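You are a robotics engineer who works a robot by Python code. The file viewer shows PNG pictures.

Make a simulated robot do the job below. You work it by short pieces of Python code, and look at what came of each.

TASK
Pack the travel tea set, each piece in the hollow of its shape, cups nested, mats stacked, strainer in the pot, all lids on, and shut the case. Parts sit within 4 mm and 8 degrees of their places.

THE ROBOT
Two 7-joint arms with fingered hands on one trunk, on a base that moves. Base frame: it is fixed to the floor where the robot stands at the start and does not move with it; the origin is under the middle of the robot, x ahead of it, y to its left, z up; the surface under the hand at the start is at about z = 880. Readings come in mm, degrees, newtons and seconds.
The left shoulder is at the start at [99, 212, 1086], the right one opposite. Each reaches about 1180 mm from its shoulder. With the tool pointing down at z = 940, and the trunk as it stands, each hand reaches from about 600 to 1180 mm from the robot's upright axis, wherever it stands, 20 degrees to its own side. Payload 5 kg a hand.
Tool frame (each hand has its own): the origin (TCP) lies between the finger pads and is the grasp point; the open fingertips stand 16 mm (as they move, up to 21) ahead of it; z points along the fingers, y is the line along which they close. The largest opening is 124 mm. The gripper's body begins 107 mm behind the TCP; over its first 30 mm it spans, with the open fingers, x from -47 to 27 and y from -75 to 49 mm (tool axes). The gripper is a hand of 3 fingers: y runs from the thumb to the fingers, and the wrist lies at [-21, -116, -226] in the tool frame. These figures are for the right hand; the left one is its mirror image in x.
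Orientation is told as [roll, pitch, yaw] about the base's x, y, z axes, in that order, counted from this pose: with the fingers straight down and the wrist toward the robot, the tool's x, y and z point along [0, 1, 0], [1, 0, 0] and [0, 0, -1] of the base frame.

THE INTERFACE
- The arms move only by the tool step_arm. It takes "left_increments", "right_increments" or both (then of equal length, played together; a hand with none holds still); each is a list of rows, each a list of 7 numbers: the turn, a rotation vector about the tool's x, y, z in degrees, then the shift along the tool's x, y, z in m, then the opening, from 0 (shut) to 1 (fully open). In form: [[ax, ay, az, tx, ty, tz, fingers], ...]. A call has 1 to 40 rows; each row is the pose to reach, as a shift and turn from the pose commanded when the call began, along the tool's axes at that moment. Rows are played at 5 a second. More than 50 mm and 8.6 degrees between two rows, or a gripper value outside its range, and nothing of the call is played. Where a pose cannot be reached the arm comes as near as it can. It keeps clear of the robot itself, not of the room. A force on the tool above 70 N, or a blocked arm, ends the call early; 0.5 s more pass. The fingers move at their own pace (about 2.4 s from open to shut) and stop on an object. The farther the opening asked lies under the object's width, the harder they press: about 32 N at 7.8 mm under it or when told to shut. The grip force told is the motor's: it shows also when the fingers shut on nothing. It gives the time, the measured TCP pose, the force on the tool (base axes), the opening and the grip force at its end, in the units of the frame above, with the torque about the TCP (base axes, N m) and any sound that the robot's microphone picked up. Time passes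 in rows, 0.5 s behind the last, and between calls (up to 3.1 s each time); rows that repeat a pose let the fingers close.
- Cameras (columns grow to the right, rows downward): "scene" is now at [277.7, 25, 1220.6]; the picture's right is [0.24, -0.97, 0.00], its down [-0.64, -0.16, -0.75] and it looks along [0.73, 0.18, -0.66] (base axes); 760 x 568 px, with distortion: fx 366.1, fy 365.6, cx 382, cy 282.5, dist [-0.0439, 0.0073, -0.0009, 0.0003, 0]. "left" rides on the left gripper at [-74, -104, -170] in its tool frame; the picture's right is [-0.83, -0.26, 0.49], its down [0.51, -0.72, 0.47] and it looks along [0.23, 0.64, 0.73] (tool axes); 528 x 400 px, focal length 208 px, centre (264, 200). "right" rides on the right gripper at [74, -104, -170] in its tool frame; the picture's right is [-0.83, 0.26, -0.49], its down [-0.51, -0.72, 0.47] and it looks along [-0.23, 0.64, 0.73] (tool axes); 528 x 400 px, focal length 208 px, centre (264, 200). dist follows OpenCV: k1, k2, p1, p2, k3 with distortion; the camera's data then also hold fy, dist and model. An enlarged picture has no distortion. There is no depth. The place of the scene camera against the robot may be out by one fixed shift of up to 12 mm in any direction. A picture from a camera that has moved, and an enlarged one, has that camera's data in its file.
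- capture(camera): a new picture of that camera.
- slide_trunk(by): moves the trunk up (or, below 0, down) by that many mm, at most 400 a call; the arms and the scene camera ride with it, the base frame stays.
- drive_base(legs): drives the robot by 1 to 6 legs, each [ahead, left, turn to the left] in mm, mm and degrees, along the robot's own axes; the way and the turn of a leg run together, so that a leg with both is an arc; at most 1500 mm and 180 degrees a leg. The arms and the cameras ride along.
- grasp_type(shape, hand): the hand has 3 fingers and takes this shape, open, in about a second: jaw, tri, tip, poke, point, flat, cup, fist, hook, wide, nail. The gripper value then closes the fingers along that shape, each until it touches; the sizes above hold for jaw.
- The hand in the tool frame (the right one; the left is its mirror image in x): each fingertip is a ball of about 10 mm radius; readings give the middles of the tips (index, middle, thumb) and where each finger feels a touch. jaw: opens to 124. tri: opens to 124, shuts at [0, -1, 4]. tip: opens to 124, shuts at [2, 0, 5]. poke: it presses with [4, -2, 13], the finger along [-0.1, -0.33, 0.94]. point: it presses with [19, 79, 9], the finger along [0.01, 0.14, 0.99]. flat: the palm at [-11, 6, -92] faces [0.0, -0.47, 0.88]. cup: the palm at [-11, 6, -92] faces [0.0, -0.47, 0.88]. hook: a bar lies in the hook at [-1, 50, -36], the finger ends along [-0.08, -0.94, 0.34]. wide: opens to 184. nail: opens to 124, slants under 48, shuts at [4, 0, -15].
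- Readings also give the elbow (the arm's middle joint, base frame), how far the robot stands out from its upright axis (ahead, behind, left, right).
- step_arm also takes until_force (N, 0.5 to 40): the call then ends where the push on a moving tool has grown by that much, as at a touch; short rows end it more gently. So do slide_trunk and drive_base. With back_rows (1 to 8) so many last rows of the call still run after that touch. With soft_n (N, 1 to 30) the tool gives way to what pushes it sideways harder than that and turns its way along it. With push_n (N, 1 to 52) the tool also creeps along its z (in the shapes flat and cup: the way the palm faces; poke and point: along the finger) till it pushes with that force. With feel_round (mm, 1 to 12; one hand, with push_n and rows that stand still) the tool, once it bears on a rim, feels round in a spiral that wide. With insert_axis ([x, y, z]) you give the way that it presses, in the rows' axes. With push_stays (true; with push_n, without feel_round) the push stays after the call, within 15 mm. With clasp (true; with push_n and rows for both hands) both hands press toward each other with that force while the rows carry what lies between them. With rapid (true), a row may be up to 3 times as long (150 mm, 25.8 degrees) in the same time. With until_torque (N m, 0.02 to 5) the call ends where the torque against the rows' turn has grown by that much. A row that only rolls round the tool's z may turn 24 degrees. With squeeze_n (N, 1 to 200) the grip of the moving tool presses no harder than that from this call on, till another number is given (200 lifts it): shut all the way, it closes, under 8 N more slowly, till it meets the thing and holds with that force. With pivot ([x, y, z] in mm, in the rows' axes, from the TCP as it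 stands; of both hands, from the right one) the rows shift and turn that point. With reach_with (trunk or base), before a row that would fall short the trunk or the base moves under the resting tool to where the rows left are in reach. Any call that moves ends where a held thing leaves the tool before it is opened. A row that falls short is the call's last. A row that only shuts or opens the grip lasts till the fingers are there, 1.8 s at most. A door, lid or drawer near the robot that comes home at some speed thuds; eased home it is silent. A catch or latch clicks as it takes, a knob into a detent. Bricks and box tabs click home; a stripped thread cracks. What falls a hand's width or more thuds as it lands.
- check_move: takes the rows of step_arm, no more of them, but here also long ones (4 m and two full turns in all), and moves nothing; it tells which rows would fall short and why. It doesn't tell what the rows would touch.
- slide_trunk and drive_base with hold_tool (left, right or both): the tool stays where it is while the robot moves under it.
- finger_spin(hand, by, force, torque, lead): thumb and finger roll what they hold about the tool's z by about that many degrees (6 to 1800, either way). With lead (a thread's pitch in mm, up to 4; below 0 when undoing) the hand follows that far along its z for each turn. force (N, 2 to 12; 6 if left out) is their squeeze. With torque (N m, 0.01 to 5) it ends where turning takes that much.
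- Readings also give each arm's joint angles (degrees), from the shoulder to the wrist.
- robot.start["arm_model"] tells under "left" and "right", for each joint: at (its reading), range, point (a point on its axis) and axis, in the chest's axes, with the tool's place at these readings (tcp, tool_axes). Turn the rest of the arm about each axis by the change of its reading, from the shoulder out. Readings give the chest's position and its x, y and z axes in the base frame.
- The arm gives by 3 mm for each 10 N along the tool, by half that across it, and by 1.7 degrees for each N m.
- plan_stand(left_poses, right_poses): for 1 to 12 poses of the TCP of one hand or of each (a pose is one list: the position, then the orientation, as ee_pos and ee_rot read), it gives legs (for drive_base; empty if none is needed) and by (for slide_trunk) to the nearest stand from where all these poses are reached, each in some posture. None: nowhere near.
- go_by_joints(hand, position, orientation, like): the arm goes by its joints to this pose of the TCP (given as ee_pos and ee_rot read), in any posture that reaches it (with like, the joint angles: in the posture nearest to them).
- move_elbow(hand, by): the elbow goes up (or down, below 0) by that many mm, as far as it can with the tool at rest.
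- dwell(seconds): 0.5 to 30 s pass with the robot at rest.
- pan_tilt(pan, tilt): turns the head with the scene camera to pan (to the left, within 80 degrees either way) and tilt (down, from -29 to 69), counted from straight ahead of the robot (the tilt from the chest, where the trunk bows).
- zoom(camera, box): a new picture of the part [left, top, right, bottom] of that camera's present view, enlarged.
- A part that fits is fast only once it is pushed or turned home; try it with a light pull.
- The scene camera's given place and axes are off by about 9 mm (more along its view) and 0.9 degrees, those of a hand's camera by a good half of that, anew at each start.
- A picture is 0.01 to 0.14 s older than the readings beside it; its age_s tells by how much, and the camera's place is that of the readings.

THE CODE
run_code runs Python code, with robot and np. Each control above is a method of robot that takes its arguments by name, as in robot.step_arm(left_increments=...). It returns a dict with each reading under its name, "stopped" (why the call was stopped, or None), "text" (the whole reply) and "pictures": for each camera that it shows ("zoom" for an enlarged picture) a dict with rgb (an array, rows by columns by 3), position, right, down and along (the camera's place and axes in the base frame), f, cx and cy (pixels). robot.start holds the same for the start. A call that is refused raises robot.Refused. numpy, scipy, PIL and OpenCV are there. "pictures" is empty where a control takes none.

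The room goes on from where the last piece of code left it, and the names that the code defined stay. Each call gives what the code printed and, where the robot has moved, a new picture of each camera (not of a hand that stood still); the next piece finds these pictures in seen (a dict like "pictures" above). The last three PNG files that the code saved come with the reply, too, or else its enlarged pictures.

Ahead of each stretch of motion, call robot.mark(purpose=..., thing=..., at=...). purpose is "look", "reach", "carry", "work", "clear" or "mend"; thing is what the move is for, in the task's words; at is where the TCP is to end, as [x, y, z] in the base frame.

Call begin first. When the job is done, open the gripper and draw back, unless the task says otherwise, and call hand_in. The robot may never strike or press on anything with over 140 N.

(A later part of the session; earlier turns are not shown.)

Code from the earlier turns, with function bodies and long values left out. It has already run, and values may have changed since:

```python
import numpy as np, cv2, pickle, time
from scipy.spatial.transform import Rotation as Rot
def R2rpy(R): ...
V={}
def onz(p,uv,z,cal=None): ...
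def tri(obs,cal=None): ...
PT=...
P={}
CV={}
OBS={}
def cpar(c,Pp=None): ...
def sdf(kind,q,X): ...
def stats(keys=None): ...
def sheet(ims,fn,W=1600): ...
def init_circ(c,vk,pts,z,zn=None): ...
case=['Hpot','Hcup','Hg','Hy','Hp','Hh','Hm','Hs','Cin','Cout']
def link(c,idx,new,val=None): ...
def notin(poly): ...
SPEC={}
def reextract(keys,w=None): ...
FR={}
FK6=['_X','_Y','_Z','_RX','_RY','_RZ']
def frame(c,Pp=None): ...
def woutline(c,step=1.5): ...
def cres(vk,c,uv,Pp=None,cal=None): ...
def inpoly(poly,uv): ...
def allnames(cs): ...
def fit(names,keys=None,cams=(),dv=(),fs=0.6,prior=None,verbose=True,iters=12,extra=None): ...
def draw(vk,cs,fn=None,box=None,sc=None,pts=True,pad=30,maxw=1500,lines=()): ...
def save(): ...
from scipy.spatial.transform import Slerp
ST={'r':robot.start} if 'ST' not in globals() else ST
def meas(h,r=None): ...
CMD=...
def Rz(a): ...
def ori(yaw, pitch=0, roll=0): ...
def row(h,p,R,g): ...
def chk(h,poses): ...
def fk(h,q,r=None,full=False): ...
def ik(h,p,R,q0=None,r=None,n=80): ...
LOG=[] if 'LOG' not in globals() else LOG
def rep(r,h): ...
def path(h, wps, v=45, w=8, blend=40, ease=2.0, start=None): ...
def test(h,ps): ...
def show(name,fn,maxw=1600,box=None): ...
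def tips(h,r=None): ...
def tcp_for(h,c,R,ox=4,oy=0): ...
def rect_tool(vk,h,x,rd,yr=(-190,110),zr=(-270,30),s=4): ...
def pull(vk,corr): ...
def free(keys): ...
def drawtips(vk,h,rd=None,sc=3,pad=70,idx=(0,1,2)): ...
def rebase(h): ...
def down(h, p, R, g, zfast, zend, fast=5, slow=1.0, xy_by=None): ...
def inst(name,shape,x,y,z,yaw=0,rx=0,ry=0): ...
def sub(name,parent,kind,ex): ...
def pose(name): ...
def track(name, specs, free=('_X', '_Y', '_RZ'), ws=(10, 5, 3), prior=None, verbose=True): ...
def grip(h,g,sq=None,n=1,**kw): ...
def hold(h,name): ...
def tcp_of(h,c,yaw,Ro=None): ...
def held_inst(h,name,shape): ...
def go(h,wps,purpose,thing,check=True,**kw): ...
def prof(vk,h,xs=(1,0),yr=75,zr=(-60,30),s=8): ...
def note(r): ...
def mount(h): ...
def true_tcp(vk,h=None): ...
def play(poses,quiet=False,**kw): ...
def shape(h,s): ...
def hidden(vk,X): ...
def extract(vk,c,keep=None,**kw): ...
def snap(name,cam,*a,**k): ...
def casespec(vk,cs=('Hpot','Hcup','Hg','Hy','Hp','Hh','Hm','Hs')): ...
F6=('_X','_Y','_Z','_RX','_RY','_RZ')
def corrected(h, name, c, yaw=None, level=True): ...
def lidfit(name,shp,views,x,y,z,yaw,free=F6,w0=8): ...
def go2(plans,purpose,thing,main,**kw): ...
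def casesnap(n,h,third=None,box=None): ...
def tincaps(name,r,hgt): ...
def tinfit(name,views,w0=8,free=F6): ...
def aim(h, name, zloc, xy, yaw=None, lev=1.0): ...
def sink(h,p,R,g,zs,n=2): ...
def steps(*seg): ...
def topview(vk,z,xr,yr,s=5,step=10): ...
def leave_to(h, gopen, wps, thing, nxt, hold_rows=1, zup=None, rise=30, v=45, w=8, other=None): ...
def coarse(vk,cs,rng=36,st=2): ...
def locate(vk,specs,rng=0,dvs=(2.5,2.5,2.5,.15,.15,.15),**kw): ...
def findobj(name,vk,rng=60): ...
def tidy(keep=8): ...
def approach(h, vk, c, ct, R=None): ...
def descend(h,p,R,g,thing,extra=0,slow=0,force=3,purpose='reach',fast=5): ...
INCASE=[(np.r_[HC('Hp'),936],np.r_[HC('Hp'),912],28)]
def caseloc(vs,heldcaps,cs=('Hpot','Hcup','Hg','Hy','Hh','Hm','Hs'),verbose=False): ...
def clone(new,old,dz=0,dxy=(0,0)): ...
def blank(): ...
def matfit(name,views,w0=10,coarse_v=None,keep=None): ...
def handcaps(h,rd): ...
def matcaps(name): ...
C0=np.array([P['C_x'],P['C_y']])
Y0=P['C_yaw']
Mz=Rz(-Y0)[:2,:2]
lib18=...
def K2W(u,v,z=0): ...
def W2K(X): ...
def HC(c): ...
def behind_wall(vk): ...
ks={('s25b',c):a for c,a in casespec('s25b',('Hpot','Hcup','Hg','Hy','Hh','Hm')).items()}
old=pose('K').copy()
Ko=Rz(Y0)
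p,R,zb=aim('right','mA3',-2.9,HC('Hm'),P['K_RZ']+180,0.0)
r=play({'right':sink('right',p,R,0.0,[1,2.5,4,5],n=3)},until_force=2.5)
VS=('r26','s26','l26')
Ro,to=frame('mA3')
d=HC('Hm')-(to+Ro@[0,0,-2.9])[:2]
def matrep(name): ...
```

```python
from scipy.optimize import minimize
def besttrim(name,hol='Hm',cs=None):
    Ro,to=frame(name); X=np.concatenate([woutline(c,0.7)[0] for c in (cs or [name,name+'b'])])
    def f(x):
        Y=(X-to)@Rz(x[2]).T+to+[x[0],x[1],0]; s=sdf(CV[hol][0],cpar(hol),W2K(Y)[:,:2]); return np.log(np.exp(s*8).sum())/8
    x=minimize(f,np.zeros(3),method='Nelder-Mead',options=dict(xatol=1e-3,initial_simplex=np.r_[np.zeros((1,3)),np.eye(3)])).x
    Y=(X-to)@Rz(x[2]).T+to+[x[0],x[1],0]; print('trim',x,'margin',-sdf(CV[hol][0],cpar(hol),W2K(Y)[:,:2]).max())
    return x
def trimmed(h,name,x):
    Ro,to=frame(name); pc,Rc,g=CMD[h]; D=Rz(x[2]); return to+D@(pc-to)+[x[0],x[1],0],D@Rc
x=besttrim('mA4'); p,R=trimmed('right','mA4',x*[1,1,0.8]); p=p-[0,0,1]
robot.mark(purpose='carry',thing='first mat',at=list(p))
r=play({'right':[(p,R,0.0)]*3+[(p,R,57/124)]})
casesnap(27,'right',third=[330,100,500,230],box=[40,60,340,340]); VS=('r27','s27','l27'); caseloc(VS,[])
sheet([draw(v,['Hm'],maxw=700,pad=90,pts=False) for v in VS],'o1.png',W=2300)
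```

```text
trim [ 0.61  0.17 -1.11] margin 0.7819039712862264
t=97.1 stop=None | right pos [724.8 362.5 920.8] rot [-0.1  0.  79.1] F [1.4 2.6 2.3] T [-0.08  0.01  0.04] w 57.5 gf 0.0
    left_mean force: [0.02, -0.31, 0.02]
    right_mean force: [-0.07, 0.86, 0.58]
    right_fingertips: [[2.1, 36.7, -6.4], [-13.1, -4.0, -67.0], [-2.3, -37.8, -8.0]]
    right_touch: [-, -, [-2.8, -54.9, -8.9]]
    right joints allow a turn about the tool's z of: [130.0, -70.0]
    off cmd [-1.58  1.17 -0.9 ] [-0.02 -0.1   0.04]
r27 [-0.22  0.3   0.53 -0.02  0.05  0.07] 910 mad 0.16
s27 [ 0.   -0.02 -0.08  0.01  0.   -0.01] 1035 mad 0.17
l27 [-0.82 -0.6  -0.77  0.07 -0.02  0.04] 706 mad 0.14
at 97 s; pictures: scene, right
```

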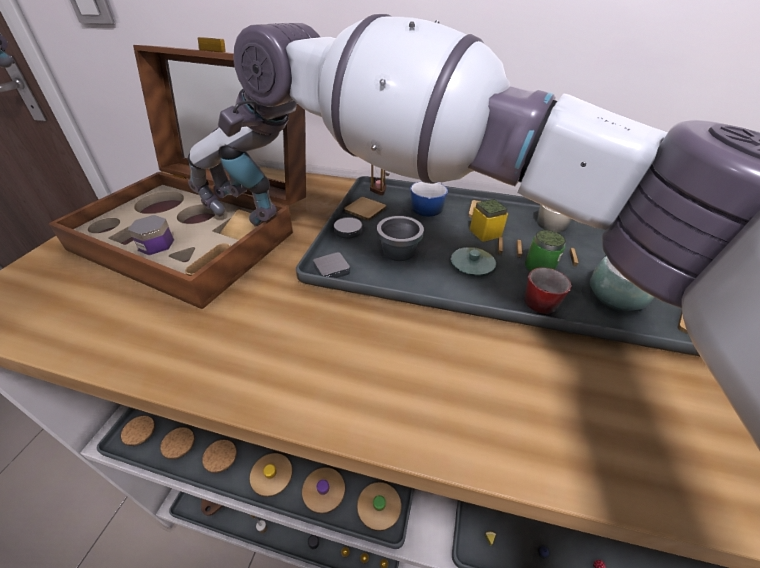

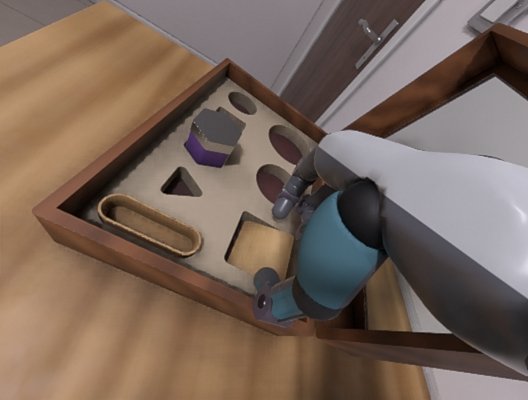

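View /workdir/runs/start0/o1.png

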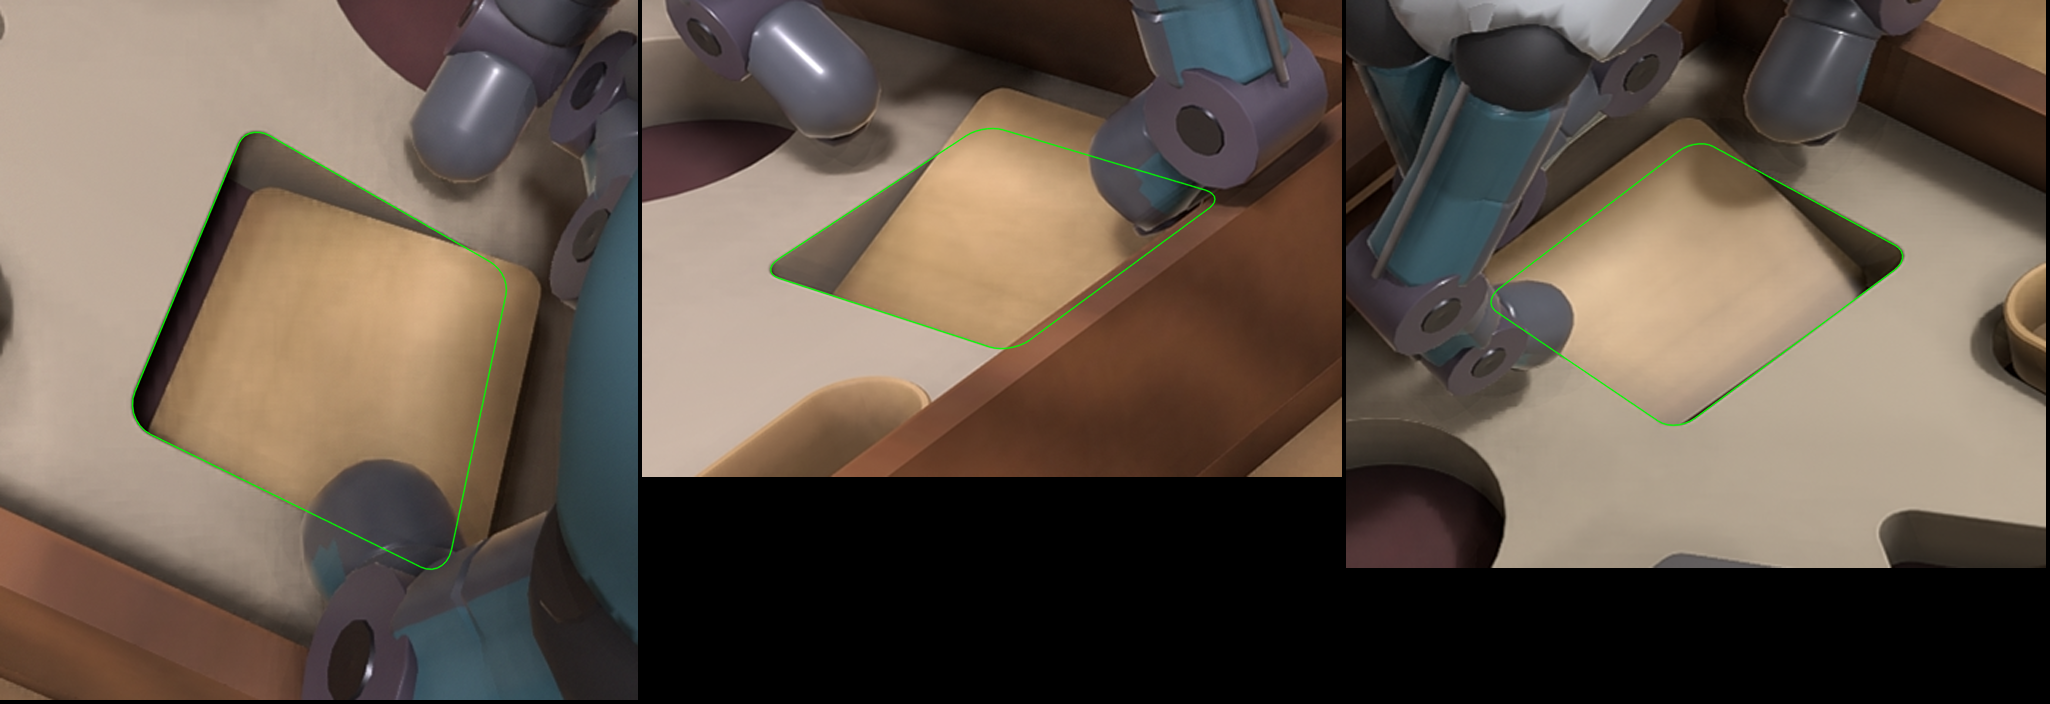

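```python
lib19 = r'''
def boxd(X,c,R,hs):
    q=np.abs((X-c)@R)-hs; return np.linalg.norm(np.maximum(q,0),axis=1)+np.minimum(q.max(1),0)
def cyld(X,xy,r,z1,z0=880):
    q=np.c_[np.linalg.norm(X[:,:2]-xy,axis=1)-r,np.abs(X[:,2]-(z0+z1)/2)-(z1-z0)/2]
    return np.linalg.norm(np.maximum(q,0),axis=1)+np.minimum(q.max(1),0)
LIDA=[99.9]
def obstacles():
    Rk=frame('Cin')[0]; O={}
    if LIDA[0] is not None:
        a=np.radians(LIDA[0]); d=np.array([-np.cos(a),0,np.sin(a)]); n=np.array([np.sin(a),0,np.cos(a)]); Rl=Rk@np.c_[d,[0,1,0],n]; hg=np.array([105.7,0,931])
        O['caselid']=lambda X:boxd(X,K2W(*(hg+d*105.5+n*23.5)),Rl,[105.5,155,23.5]); O['tab']=lambda X:boxd(X,K2W(*(hg+d*222+n*12)),Rl,[12,25,6])
    for nm,(u,v,hu,hv) in dict(wallF=(-101,0,4,155),wallB=(101,0,4,155),wallL=(0,151,105,4),wallR=(0,-151,105,4)).items():
        O[nm]=(lambda c,hs:(lambda X:boxd(X,c,Rk,hs)))(K2W(u,v,906),[hu,hv,24])
    O['foam']=lambda X:boxd(X,K2W(0,0,895),Rk,[97,147,12.6])
    O['wall']=lambda X:993-X[:,0]
    O['table']=lambda X:boxd(X,np.array([705,0,860]),np.eye(3),[290,1000,22])
    for nm,c,hs in (('rimF',[643.5,-77],[2.7,310]),('rimB',[965.5,-77],[2.7,310]),('rimR',[805,-385],[164,2.7]),('rimL',[805,231.5],[164,2.7])):
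        O[nm]=(lambda c,hs:(lambda X:boxd(X,np.r_[c,892],np.eye(3),np.r_[hs,10])))(c,hs)
    for nm,(xy,rr,z1) in THINGS.items(): O[nm]=(lambda a,b,c:(lambda X:cyld(X,np.array(a),b,c)))(xy,rr,z1)
    return O
def handspheres(h,shp,w):
    # tool frame spheres (x,y,z,r) for an opening w in mm
    sx=1 if h=='right' else -1; S=[]
    def chain(pts,rs):
        for a,b,r in zip(pts[:-1],pts[1:],rs):
            a=np.array(a,float); b=np.array(b,float)
            for t in np.linspace(0,1,max(2,int(np.linalg.norm(b-a)/9))): S.append([*(a+(b-a)*t),r])
    def knuckle(c,r,hw):
        for x in (-hw+r*0.5,0,hw-r*0.5): S.append([c[0]+x,c[1],c[2],r])
    y=w/2+10; s=np.clip((72-w)/24,0,1) if shp=='nail' else 0; op=np.clip((w-56)/68,0,1)*(1-s); cl=np.clip((56-w)/56,0,1)*(1-s)
    i=np.array([0 if shp in('tip','nail') else 9*sx,y,5-19.5*s]); t=np.array([0,-y-0.5,3.3-19*s])
    idip=i+[0,9*(1-s)+19.3*s-12*op+2*cl,-15.7*(1-s)-5*s]; ipip=i+[0,13*(1-s)+32*s-22*op+11*cl+(0 if shp in('tip','nail') else 4),-45*(1-s)-33*s]
    tk=t+[0,-9.7*(1-s)-24.5*s+13*op-4*cl,-24.7*(1-s)-8.2*s]; tm=t+[0,-18*(1-s)-24*s+25*op-10*cl,-64*(1-s)-47*s]
    chain([i,idip,ipip,[5*sx,42,-92]],[9.5,9.5,11]); knuckle(idip,9.7,11); knuckle(ipip,11,12); S.append([i[0],i[1]+2.6-8*s,i[2]+9.5,2])
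    chain([t,tk,tm,[0,-35,-115]],[10,11,17]); knuckle(tk,11,13); S.append([0,t[1]-4.5+10*s,t[2]+10.5,2])
    if shp in('tip','nail'): chain([[-13*sx,-4,-60],[-13*sx,5,-40],[-13*sx,41,-40],[-18*sx,42,-97]],[10,11,11])
    else:
        m=i+[-25*sx,0,0]; chain([m,m+[0,14-14*op,-12],m+[0,26-26*op+8*cl,-43],[-18*sx,42,-97]],[9.5,10,11.5])
    for x in (12,-22): chain([[x*sx,30,-100],[x*sx,-60,-148]],[22])
    chain([[-10*sx,-65,-165],[-21*sx,-116,-226]],[42]); S.append([-21*sx,-116,-226,62]); chain([[74*sx,-104,-170],[10*sx,-80,-180]],[16])
    return np.array(S)
def clearance(h,ps,ignore=(),shp=None,top=5,held=None,arm=True):
    shp=shp or ST['r'][h+'_shape']; O=obstacles(); best={}; q=None; prev=(CMD[h][0],CMD[h][1]); w0=ST['r'][h+'_gripper_width']; w=w0
    for k,(p,R,g) in enumerate(ps):
        wt=g*124 if g>0 else w0; w+=np.clip(wt-w,-10,10); S=handspheres(h,shp,w)
        if held is not None: S=np.r_[S,np.array(held,float)]
        sl=Slerp([0,1],Rot.from_matrix([prev[1],R])); A=[]
        for f in (0.33,0.67,1): A.append(np.c_[S[:,:3]@sl(f).as_matrix().T+prev[0]+(np.array(p)-prev[0])*f,S[:,3]])
        n0=len(S)*3
        if arm:
            q,e,a,pts=ik(h,p,R,q,n=14); el,wr=pts[3],pts[5]
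            A.append(np.array([[*(wr+(el-wr)*t),rr] for t,rr in ((0.15,50),(0.3,68),(0.45,72),(0.6,60),(0.8,45),(1,62))]))
        A=np.concatenate(A); prev=(np.array(p),R)
        for nm,fn in O.items():
            if nm in ignore: continue
            d=fn(A[:,:3])-A[:,3]; j=d.argmin()
            if nm not in best or d[j]<best[nm][0]: best[nm]=(d[j],k,'arm' if j>=n0 else tuple(int(round(a)) for a in S[j%len(S),:3]))
    b=sorted(best.items(),key=lambda a:a[1][0])
    print('clear:',' | '.join('%s %.0f r%d %s'%(n,v[0],v[1]+1,v[2]) for n,v in b[:top])); return b[0][1][0]
'''
open('lib19.py','w').write(lib19); exec(lib19)
XY=lambda c:np.array([P[c+'_x'],P[c+'_y']])
THINGS={'pot':(XY('pot'),44,936),'red':(XY('red'),27,926),'grey':(XY('grey'),30.5,926),'teal':(XY('teal'),23.5,926),'blue':(XY('blue'),34,926),'gtin':(XY('gtin'),23.3,938),'ytin':(XY('ytin'),27,938),
        'str':(XY('str'),35.5,931),'plid':(XY('plid'),9,906),'hg':(XY('hg'),18,954),'slid':(XY('slid'),27,898),'rlid':(XY('rlid'),23.7,898),'ptin':(HC('Hp'),26,945)}
# how near did the last carry come?
_c=CMD['right']; CMD['right']=[np.array([855.9,-330.4,898.]),ori(-0.1),0.]
R_=ori(78.9); clearance('right',path('right',[([855.9,-330.4,968],ori(-0.1),0,30),([722.4,361,968],R_,0,25),([722.4,361,927.7],R_,0)],v=36,ease=4)); CMD['right']=_c
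c=K2W(49.5,-92,903.5); inst('mA5','mat',*c,P['K_RZ']+180,-3.9,-19.6)
def inhollow(v): 
    return lambda uv,X,N: (X[:,2]>P['foam_z'])|(sdf('p4',cpar('Hm'),W2K(onz(V[v],uv,P['foam_z']))[:,:2])<-1)
sub('mA5b','mA5','p4',[0,0,-5.85,'mat_a',0,'mat_rc'])
track('mA5',{(v,'mA5'):dict(thr=2,keep=inhollow(v)) for v in VS},free=F6,ws=(14,8,4,3)); matrep('mA5'); print(W2K(pose('mA5')[:3]))
sheet([draw(v,['mA5','Hm'],maxw=600,pad=60) for v in VS],'o1.png',W=2300); _=robot.zoom(camera='left',box=[380,130,480,205])
```

```text
clear: caselid -9 r21 (-6, 63, -45) | wallR 5 r27 (0, -39, -8) | table 13 r1 (0, 37, 3) | foam 15 r27 (0, 37, 3) | ytin 25 r12 (0, 37, 3)
mA5 [726.56 361.86 904.64  -5.67 -22.23 166.04] sd {'_X': 0.06, '_Y': 0.17, '_Z': 0.1, '_RX': 0.54, '_RY': 0.24, '_RZ': 0.27} ('r27', 'mA5') 80 med -0.04 mad 0.08 | ('s27', 'mA5') 53 med 0.05 mad 0.08 | ('l27', 'mA5') 71 med 0.08 mad 0.10 | 
mat centre off hollow (u,v) [ 6.38 -0.29] z 902.0 yaw -2.72 tilt 22.9  worst margin -5.07  lowest 887.8
[ 51.25 -92.26 904.64]
at 97 s; pictures: o1.png
```

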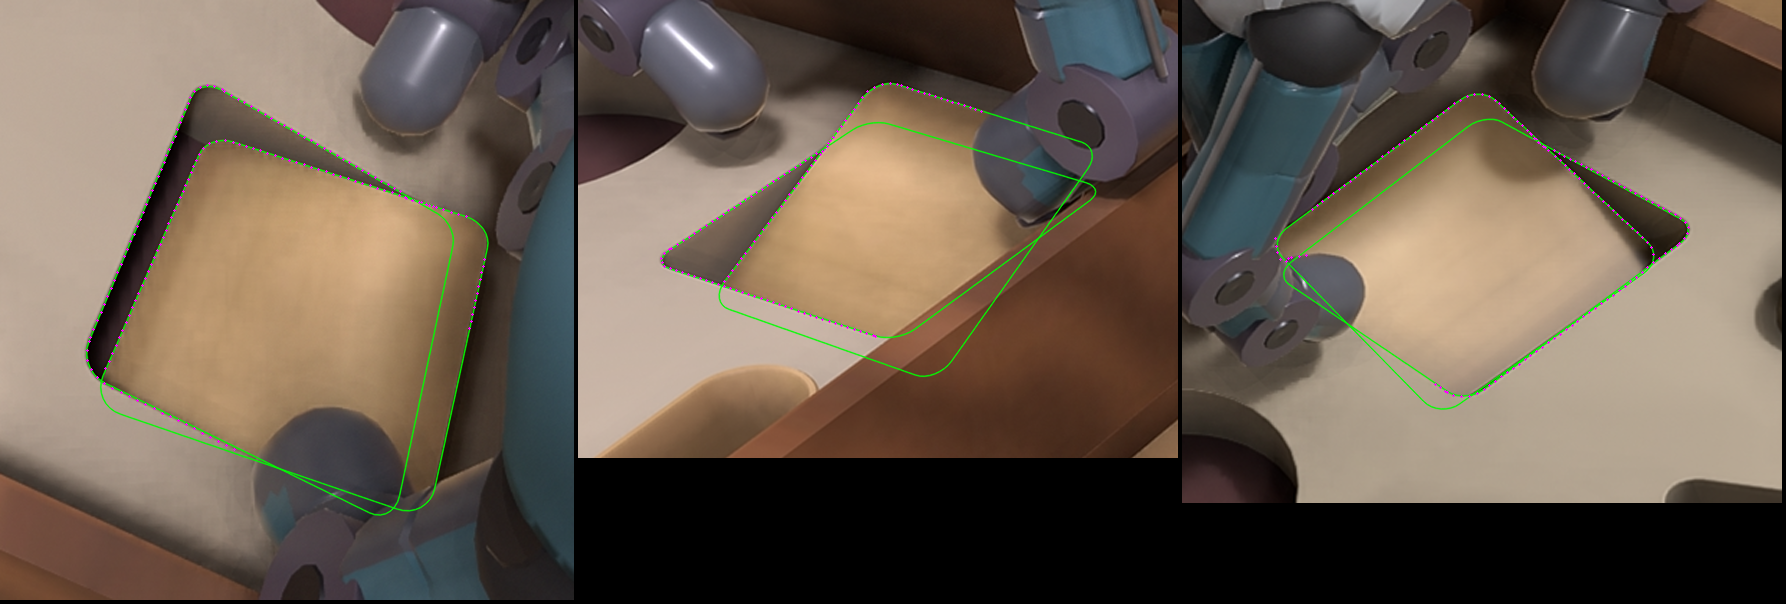

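View /workdir/runs/start0/o1.png

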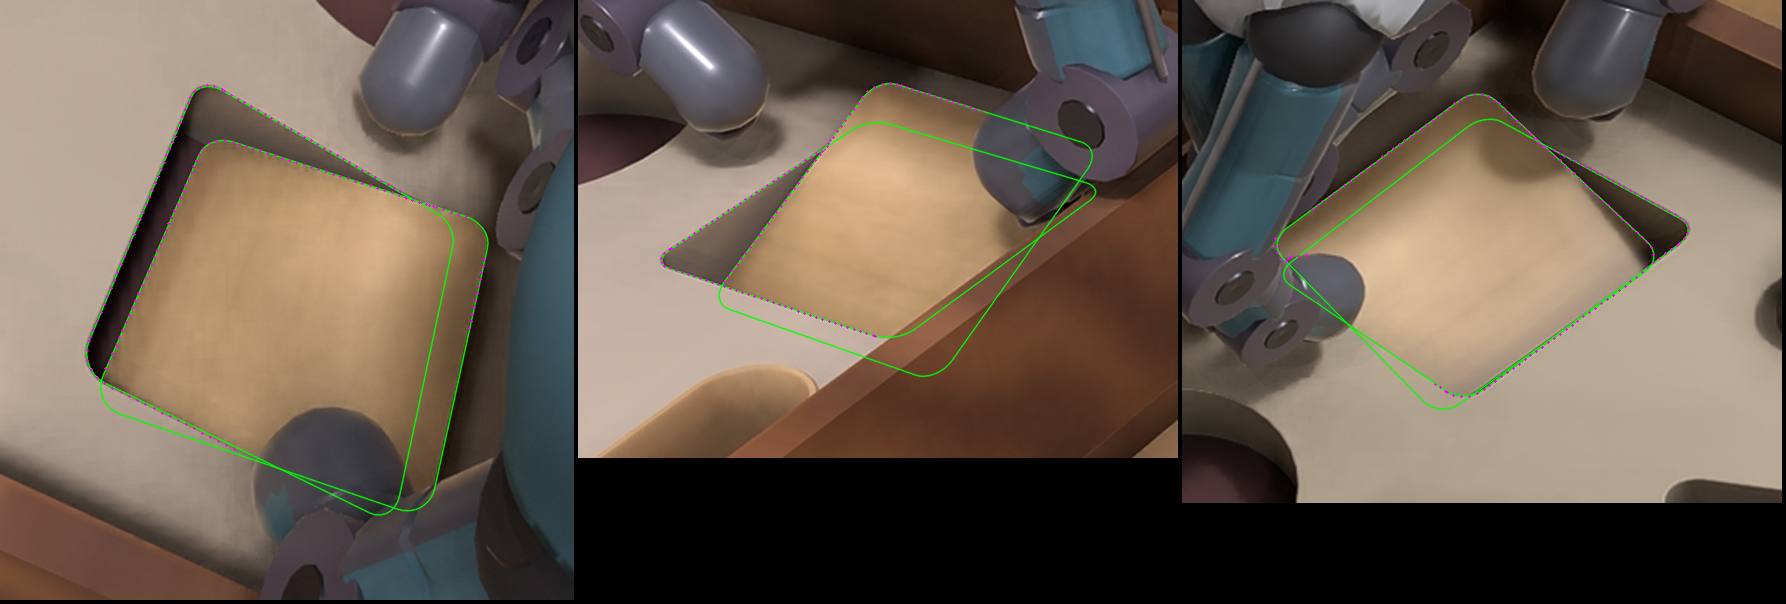

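```python
pt,Rt=true_tcp('r27'); p0,R,g=CMD['right']; off=p0-pt; off[2]=p0[2]-921.2
tg=K2W(54,-56,0)+off; 
ps=path('right',[(p0+[0,0,5],R,g,4),(np.r_[tg[:2],p0[2]+5],R,g,6),(np.r_[tg[:2],915+off[2]],R,g)],v=5,ease=1)
ps+=[(np.r_[tg[:2],z+off[2]],R,g) for z in np.arange(914,906,-1.0)]
clearance('right',ps,ignore=('foam',))
robot.mark(purpose='mend',thing='first mat',at=list(np.r_[tg[:2],912])); r=play({'right':ps},until_force=3.5); blank()
```

```text
clear: wallR 4 r1 (0, -58, -23) | caselid 5 r19 (-21, -116, -226) | table 21 r19 (0, 36, 2) | wallB 24 r19 (-13, 5, -40) | ptin 61 r5 (6, 54, -16)
t=101.2 stop=stopped in row 18 (right hand): the force on the tool changed by as much as was asked; the commanded pose now lies on the row's line, as far along as the tool got | right pos [735.6 396.1 911.1] rot [-0.1  0.  79.1] F [ 0.2 -0.2  0.4] T [-0.03 -0.03  0.03] w 57.1 gf 0.0
    right_fingertips: [[2.3, 37.9, -7.6], [-13.3, -4.1, -56.9], [2.7, -39.3, -9.1]]
    right_touch: [-, -, [-2.7, -35.4, 4.2]]
    right joints allow a turn about the tool's z of: [110.0, -50.0]
    stopped in row 18 (right hand): the force on the tool changed by as much as was asked; the commanded pose now lies on the row's line, as far along as the tool got
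    off cmd [-0.54  0.91  0.  ] [-0.02 -0.1   0.04]
at 101 s; pictures: scene, right
```

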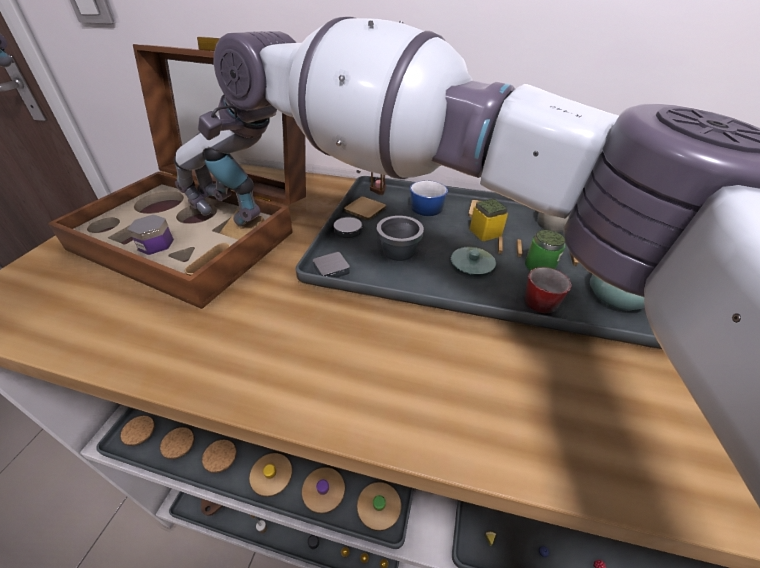

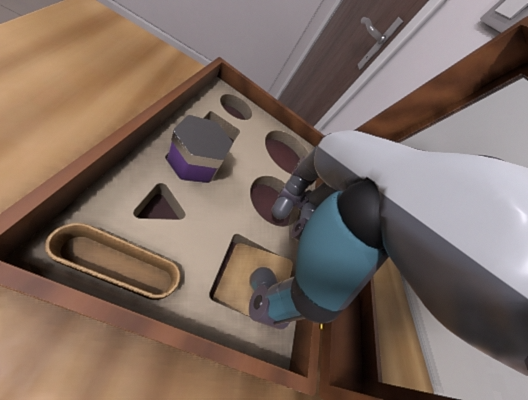

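```python
p0,R,g=CMD['right']; du=frame('Cin')[0][:,0]
ps=[(p0,R,g)]+[(p0-du*s-[0,0,0.42*s],R,g) for s in (1.5,3.5,5.5,7.5,9.5)]
robot.mark(purpose='mend',thing='first mat',at=list(ps[-1][0])); r=play({'right':ps},push_n=3)
casesnap(28,'right',third=[330,100,500,230],box=[40,60,340,340]); VS=('r28','s28','l28'); caseloc(VS,[])
sheet([draw(v,['Hm'],maxw=600,pad=60,pts=False) for v in VS],'o1.png',W=2300)
```

```text
t=102.8 stop=None | right pos [727.  399.  908.7] rot [-0.1  0.  79.1] F [-0.7  0.7  0.7] T [-0.06  0.01  0.04] w 57.3 gf 0.0
    right_fingertips: [[2.3, 37.9, -7.6], [-13.3, -4.1, -56.9], [1.5, -40.1, -9.4]]
    right_touch: [-, -, [-3.2, -36.1, 5.3]]
    right joints allow a turn about the tool's z of: [110.0, -50.0]
    off cmd [0. 0. 0.] [-0.02 -0.1   0.04]
r28 [-0.8   0.11 -0.6  -0.01  0.01 -0.01] 835 mad 0.18
s28 [-0.07  0.03 -0.11  0.01  0.01 -0.  ] 1026 mad 0.17
l28 [-1.   -0.39 -0.62  0.07  0.    0.03] 648 mad 0.12
at 103 s; pictures: scene, right, o1.png
```

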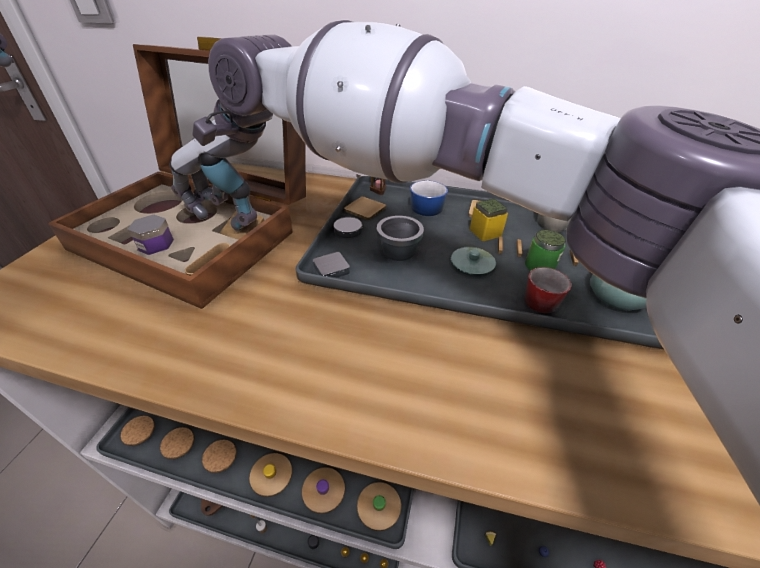

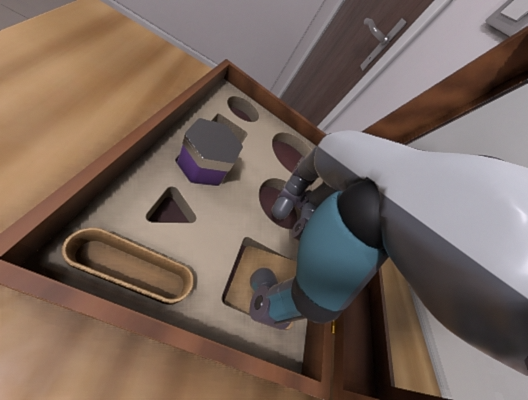

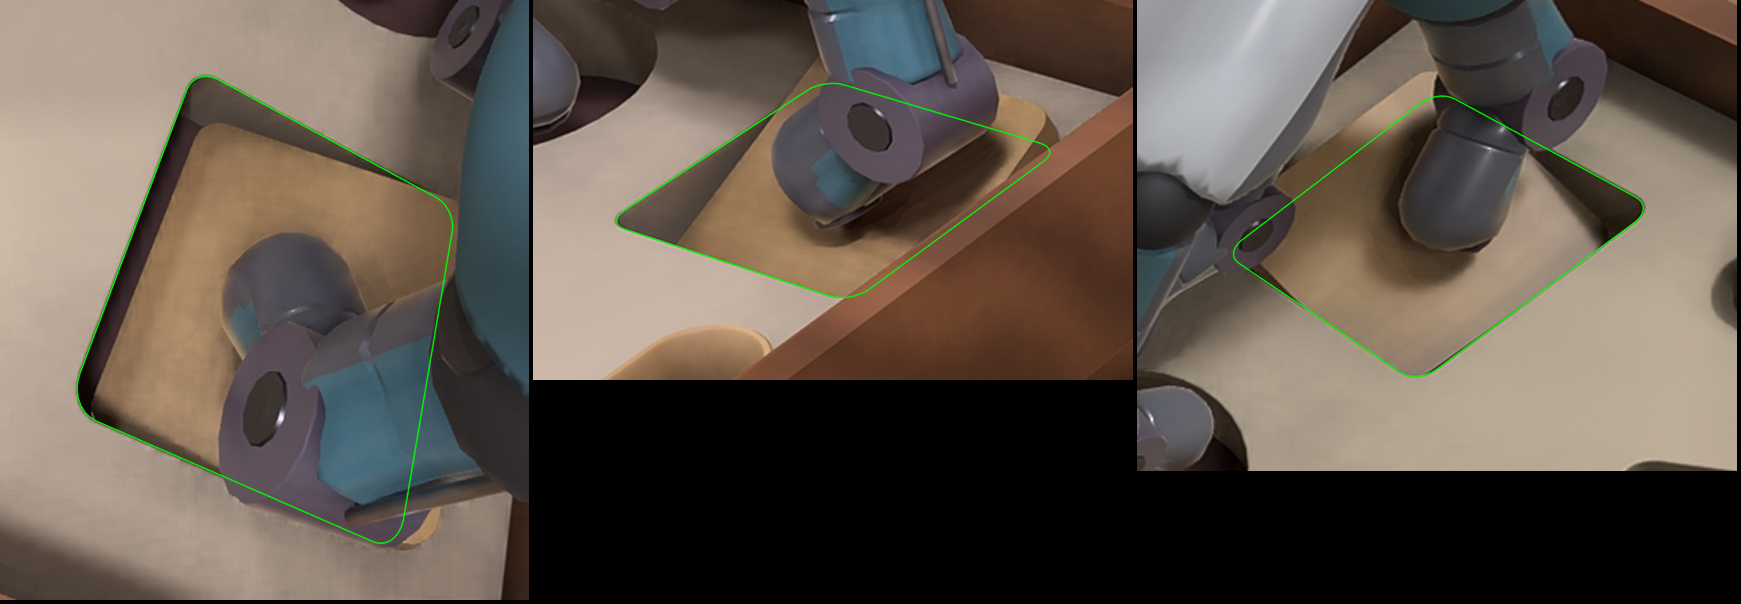

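```python
c=K2W(46,-92,905)
pts=[c+np.array([a,b,z]) for a in (-70,70) for b in (-70,70) for z in (-15,45)]
snap('t_r','right',around=pts,k=4); snap('t_s','scene',around=pts,k=6); snap('t_l','left',around=pts,k=6)
show('t_r','o1.png'); show('t_s','o2.png'); show('t_l','o3.png')
```

```text
o1.png scale 1
o2.png scale 1
o3.png scale 1
at 103 s; pictures: o1.png, o2.png, o3.png
```

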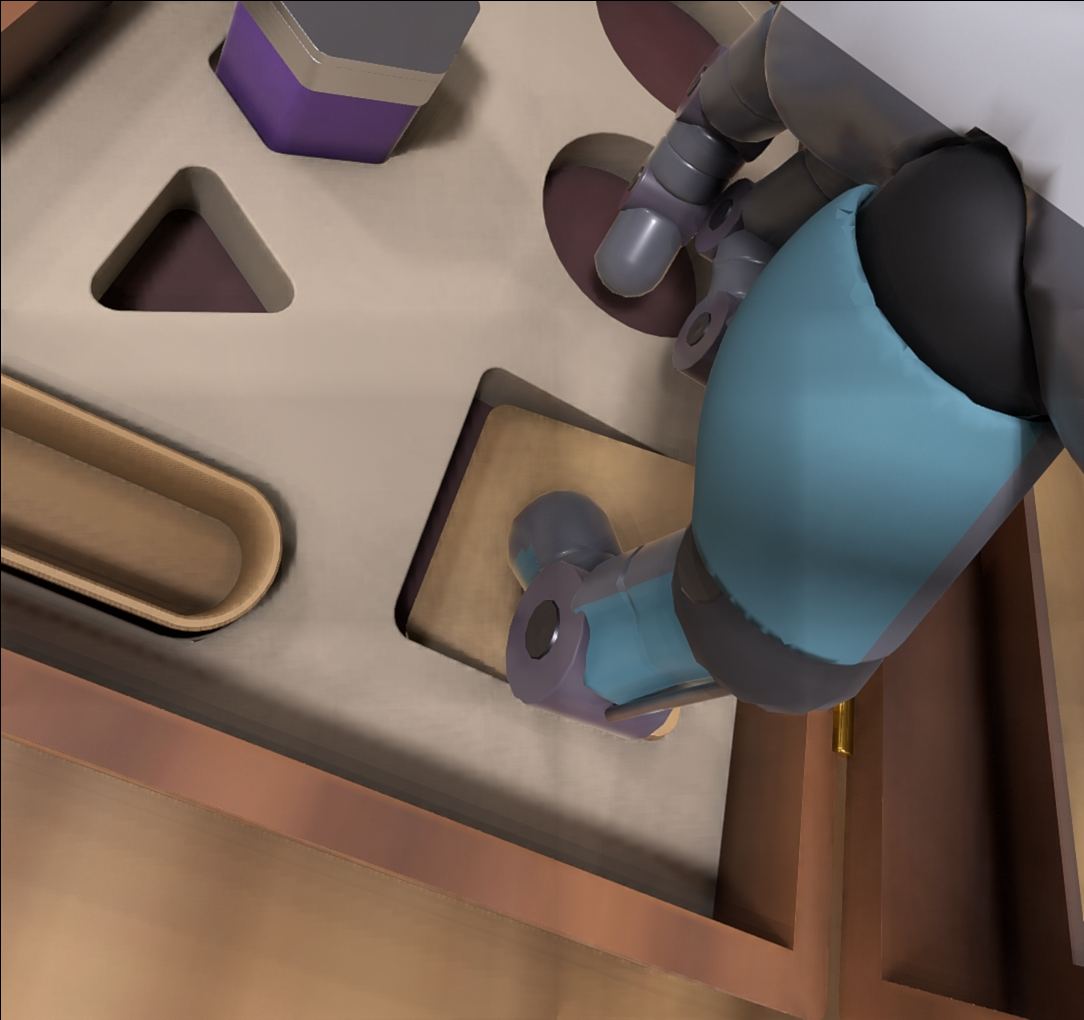

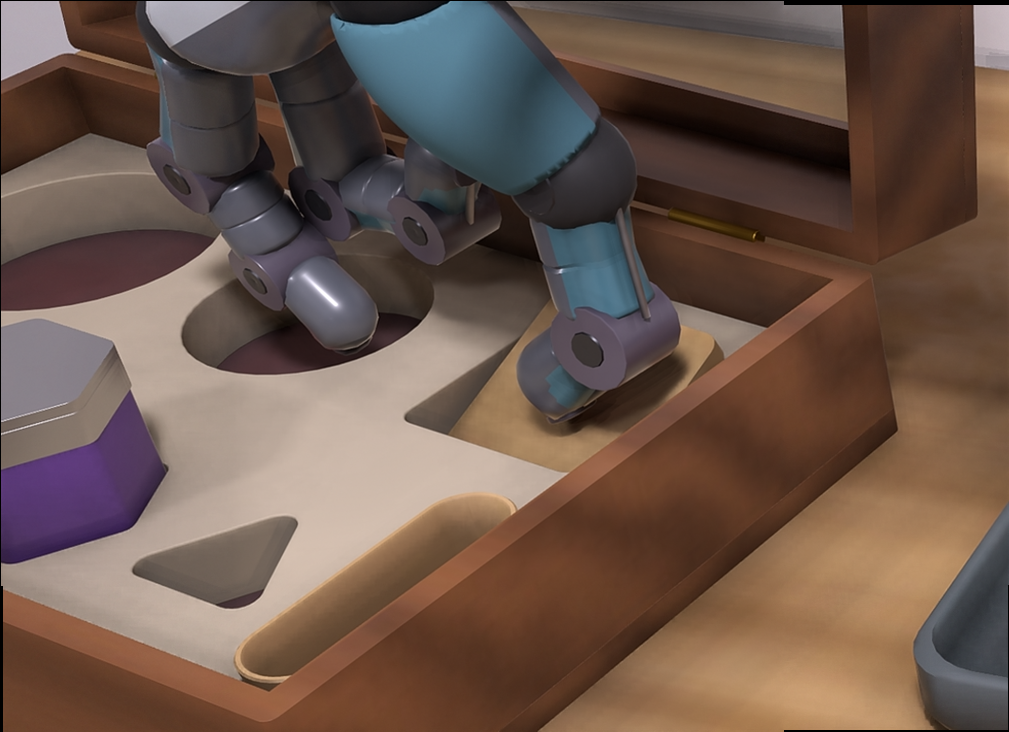

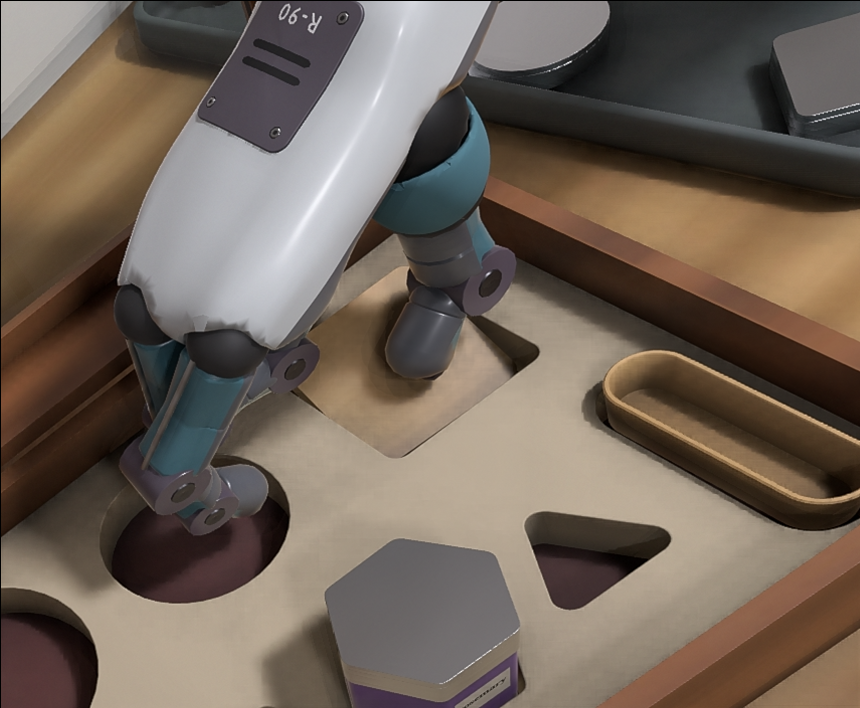

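```python
print(pose('mA5')); matrep('mA5')
print([k for k in V][-14:])
casesnap(29,'right',[330,100,500,230])
caseloc(['r29','s29','l29'],matcaps('mA5'))
clone('mA6','mA5'); matfit('mA6',['r29','s29','l29']); matrep('mA6')
pt,Rt=true_tcp('r29'); print('true',pt,R2rpy(Rt),'cmd',CMD['right'][0],R2rpy(CMD['right'][1]))
T=np.array(ST['r']['right_fingertips']); print('thumb K',W2K(pt+Rt@T[2]),'index K',W2K(pt+Rt@T[0]))
Ro,to=frame('mA6')
for a,b in ((29,29),(29,-29),(-29,-29),(-29,29)):
    print(W2K(to+Ro@[a,b,0]).round(1),W2K(to+Ro@[a,b,-5.85]).round(1))
blank()
```

```text
[726.56 361.86 904.64  -5.67 -22.23 166.04]
mat centre off hollow (u,v) [ 6.38 -0.29] z 902.0 yaw -2.72 tilt 22.9  worst margin -5.07  lowest 887.8
['l25', 's25b', 'r26', 's26', 'l26', 'r27', 's27', 'l27', 'r28', 's28', 'l28', 't_r', 't_s', 't_l']
r29 [-0.82  0.16 -0.57 -0.    0.02 -0.02] 837 mad 0.17
s29 [-0.08  0.04 -0.1   0.01  0.01 -0.  ] 1021 mad 0.17
l29 [-0.97 -0.36 -0.64  0.08 -0.    0.03] 634 mad 0.12
mA6 [726.44 361.93 904.67  -5.61 -22.26 165.84] sd {'_X': 0.06, '_Y': 0.06, '_Z': 0.08, '_RX': 0.15, '_RY': 0.27, '_RZ': 0.19} ('r29', 'mA6') 65 med 0.03 mad 0.15 | ('s29', 'mA6') 49 med -0.02 mad 0.11 | ('l29', 'mA6') 86 med -0.25 mad 0.43 | ('s29', 'mA6b') 7 med -0.32 mad 0.46 | ('l29', 'mA6b') 26 med -1.02 mad 1.10 | 
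mat centre off hollow (u,v) [ 6.25 -0.24] z 902.0 yaw -2.92 tilt 22.9  worst margin -5.02  lowest 887.9
true [726.3  398.48 907.63] [-0.11 -0.05 79.18] cmd [727.  399.  908.7] [ 0.    0.   79.06]
thumb K [ 42.63 -96.51 916.99] index K [ 41.26 -18.52 915.26]
[  23.5 -120.4  893.4] [  25.8 -120.5  888.1]
[ 25.4 -62.4 893.3] [ 27.6 -62.5 887.9]
[ 78.8 -64.1 915.9] [ 81.  -64.2 910.5]
[  76.9 -122.   916. ] [  79.2 -122.1  910.6]
at 103 s; pictures: none, as the robot has not moved
```

```python
h='right'
Rm=ori(78.8,10,14); gm=78/124
tb=np.array([0,-49.5,3.3])
c_h=K2W(83.5,-92,931)
dp=CMD[h][0]-pt
p1=c_h-Rm@tb+dp
p0=CMD[h][0]
wps=[(p0+[0,4,34],ori(79,4,5),CMD[h][2],18),(p1+[0,0,4],Rm,gm,0)]
ps=path(h,wps,v=22,w=6,ease=2)
print([ (np.round(a[0],1).tolist(),round(a[2]*124)) for a in ps])
clearance(h,ps,ignore=('foam',)); clearance(h,ps[-1:],ignore=('foam',),top=6); test(h,ps)
for p,R,g in ps: print(W2K(p+R@np.array([0,-45,-5])).round(1),end=' ')
```

```text
[([727.0, 399.5, 912.8], 57), ([727.0, 400.9, 925.2], 57), ([733.9, 402.8, 941.0], 78), ([751.1, 403.5, 945.7], 78), ([763.4, 403.7, 947.3], 78), ([767.5, 403.8, 947.8], 78)]
clear: wallB 4 r6 (0, -50, 3) | caselid 12 r6 (0, -50, 3) | wallR 23 r1 (8, -58, -23) | table 24 r1 (0, 36, 2) | ptin 52 r2 (6, 54, -16)
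clear: wallB 7 r1 (0, -44, 0) | caselid 14 r1 (0, -44, 0) | table 25 r1 (0, -47, 10) | wallR 29 r1 (8, -55, -22) | ptin 65 r1 (6, 57, -41) | tab 85 r1 (-22, 21, -105)
6 rows: every row is in reach
[  44.5 -100.3  917.4] [ 44.  -99.  928.7] [ 50.1 -95.9 942.3] [ 66.3 -91.9 944.7] [ 78.1 -89.2 944.8] [ 82.1 -88.3 944.8]
at 103 s; pictures: scene
```

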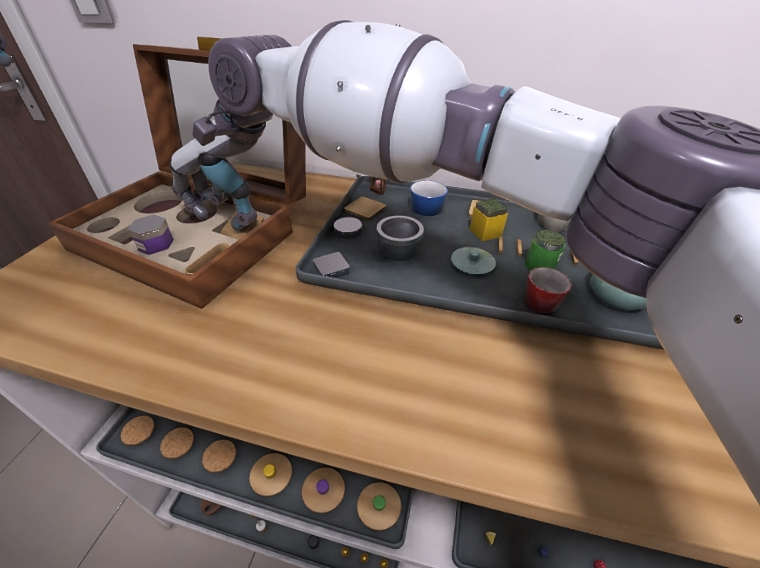

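```python
robot.mark(purpose='mend',thing='mat',at=[float(a) for a in ps[-1][0]])
r=play({h:ps},until_force=4)
casesnap(30,'right',[330,100,500,230])
caseloc(['r30','s30','l30'],matcaps('mA6'))
clone('mA7','mA6'); matfit('mA7',['r30','s30','l30']); matrep('mA7')
pt,Rt=true_tcp('r30'); print('true',pt,R2rpy(Rt),'cmd',CMD['right'][0],R2rpy(CMD['right'][1]))
T=np.array(ST['r']['right_fingertips']); print(T,'thumb K',W2K(pt+Rt@T[2]),'index K',W2K(pt+Rt@T[0]))
show('r30','o1.png'); show('s30','o2.png'); show('l30','o3.png')
```

```text
t=106.1 stop=None | right pos [767.1 402.6 947.5] rot [-13.9 -10.1  78.9] F [-0.5  0.2  0.2] T [-0.01  0.    0.02] w 76.7 gf 0.1
    right_fingertips: [[0.5, 49.1, 5.1], [-13.3, -4.1, -56.9], [1.0, -50.7, 3.0]]
    right joints allow a turn about the tool's z of: [120.0, -70.0]
    off cmd [-0.42 -1.18 -0.32] [0.12 0.08 0.12]
r30 [ 0.28 -0.9   0.08  0.03  0.01  0.09] 931 mad 0.18
s30 [-0.05 -0.02  0.11  0.02 -0.   -0.01] 1160 mad 0.18
l30 [-0.94 -0.74 -0.71  0.04 -0.01  0.04] 745 mad 0.13
mA7 [726.43 362.06 904.57  -5.65 -22.25 165.85] sd {'_X': 0.06, '_Y': 0.04, '_Z': 0.07, '_RX': 0.15, '_RY': 0.22, '_RZ': 0.16} ('r30', 'mA7') 133 med -0.26 mad 0.26 | ('s30', 'mA7') 88 med 0.01 mad 0.07 | ('l30', 'mA7') 126 med -0.08 mad 0.27 | ('r30', 'mA7b') 9 med -0.56 mad 0.69 | ('s30', 'mA7b') 7 med 0.03 mad 0.22 | ('l30', 'mA7b') 27 med -1.07 mad 1.13 | 
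mat centre off hollow (u,v) [ 6.21 -0.11] z 901.9 yaw -2.91 tilt 22.9  worst margin -4.98  lowest 887.8
true [766.59 403.51 946.13] [-13.94  -9.99  78.98] cmd [767.52 403.78 947.82] [-14.  -10.   78.8]
[[  0.5  49.1   5.1]
 [-13.3  -4.1 -56.9]
 [  1.  -50.7   3. ]] thumb K [ 82.34 -92.99 934.23] index K [ 82.95   5.63 949.66]
o1.png scale 1
o2.png scale 1
o3.png scale 1
at 106 s; pictures: scene, right, o1.png, o2.png, o3.png
```

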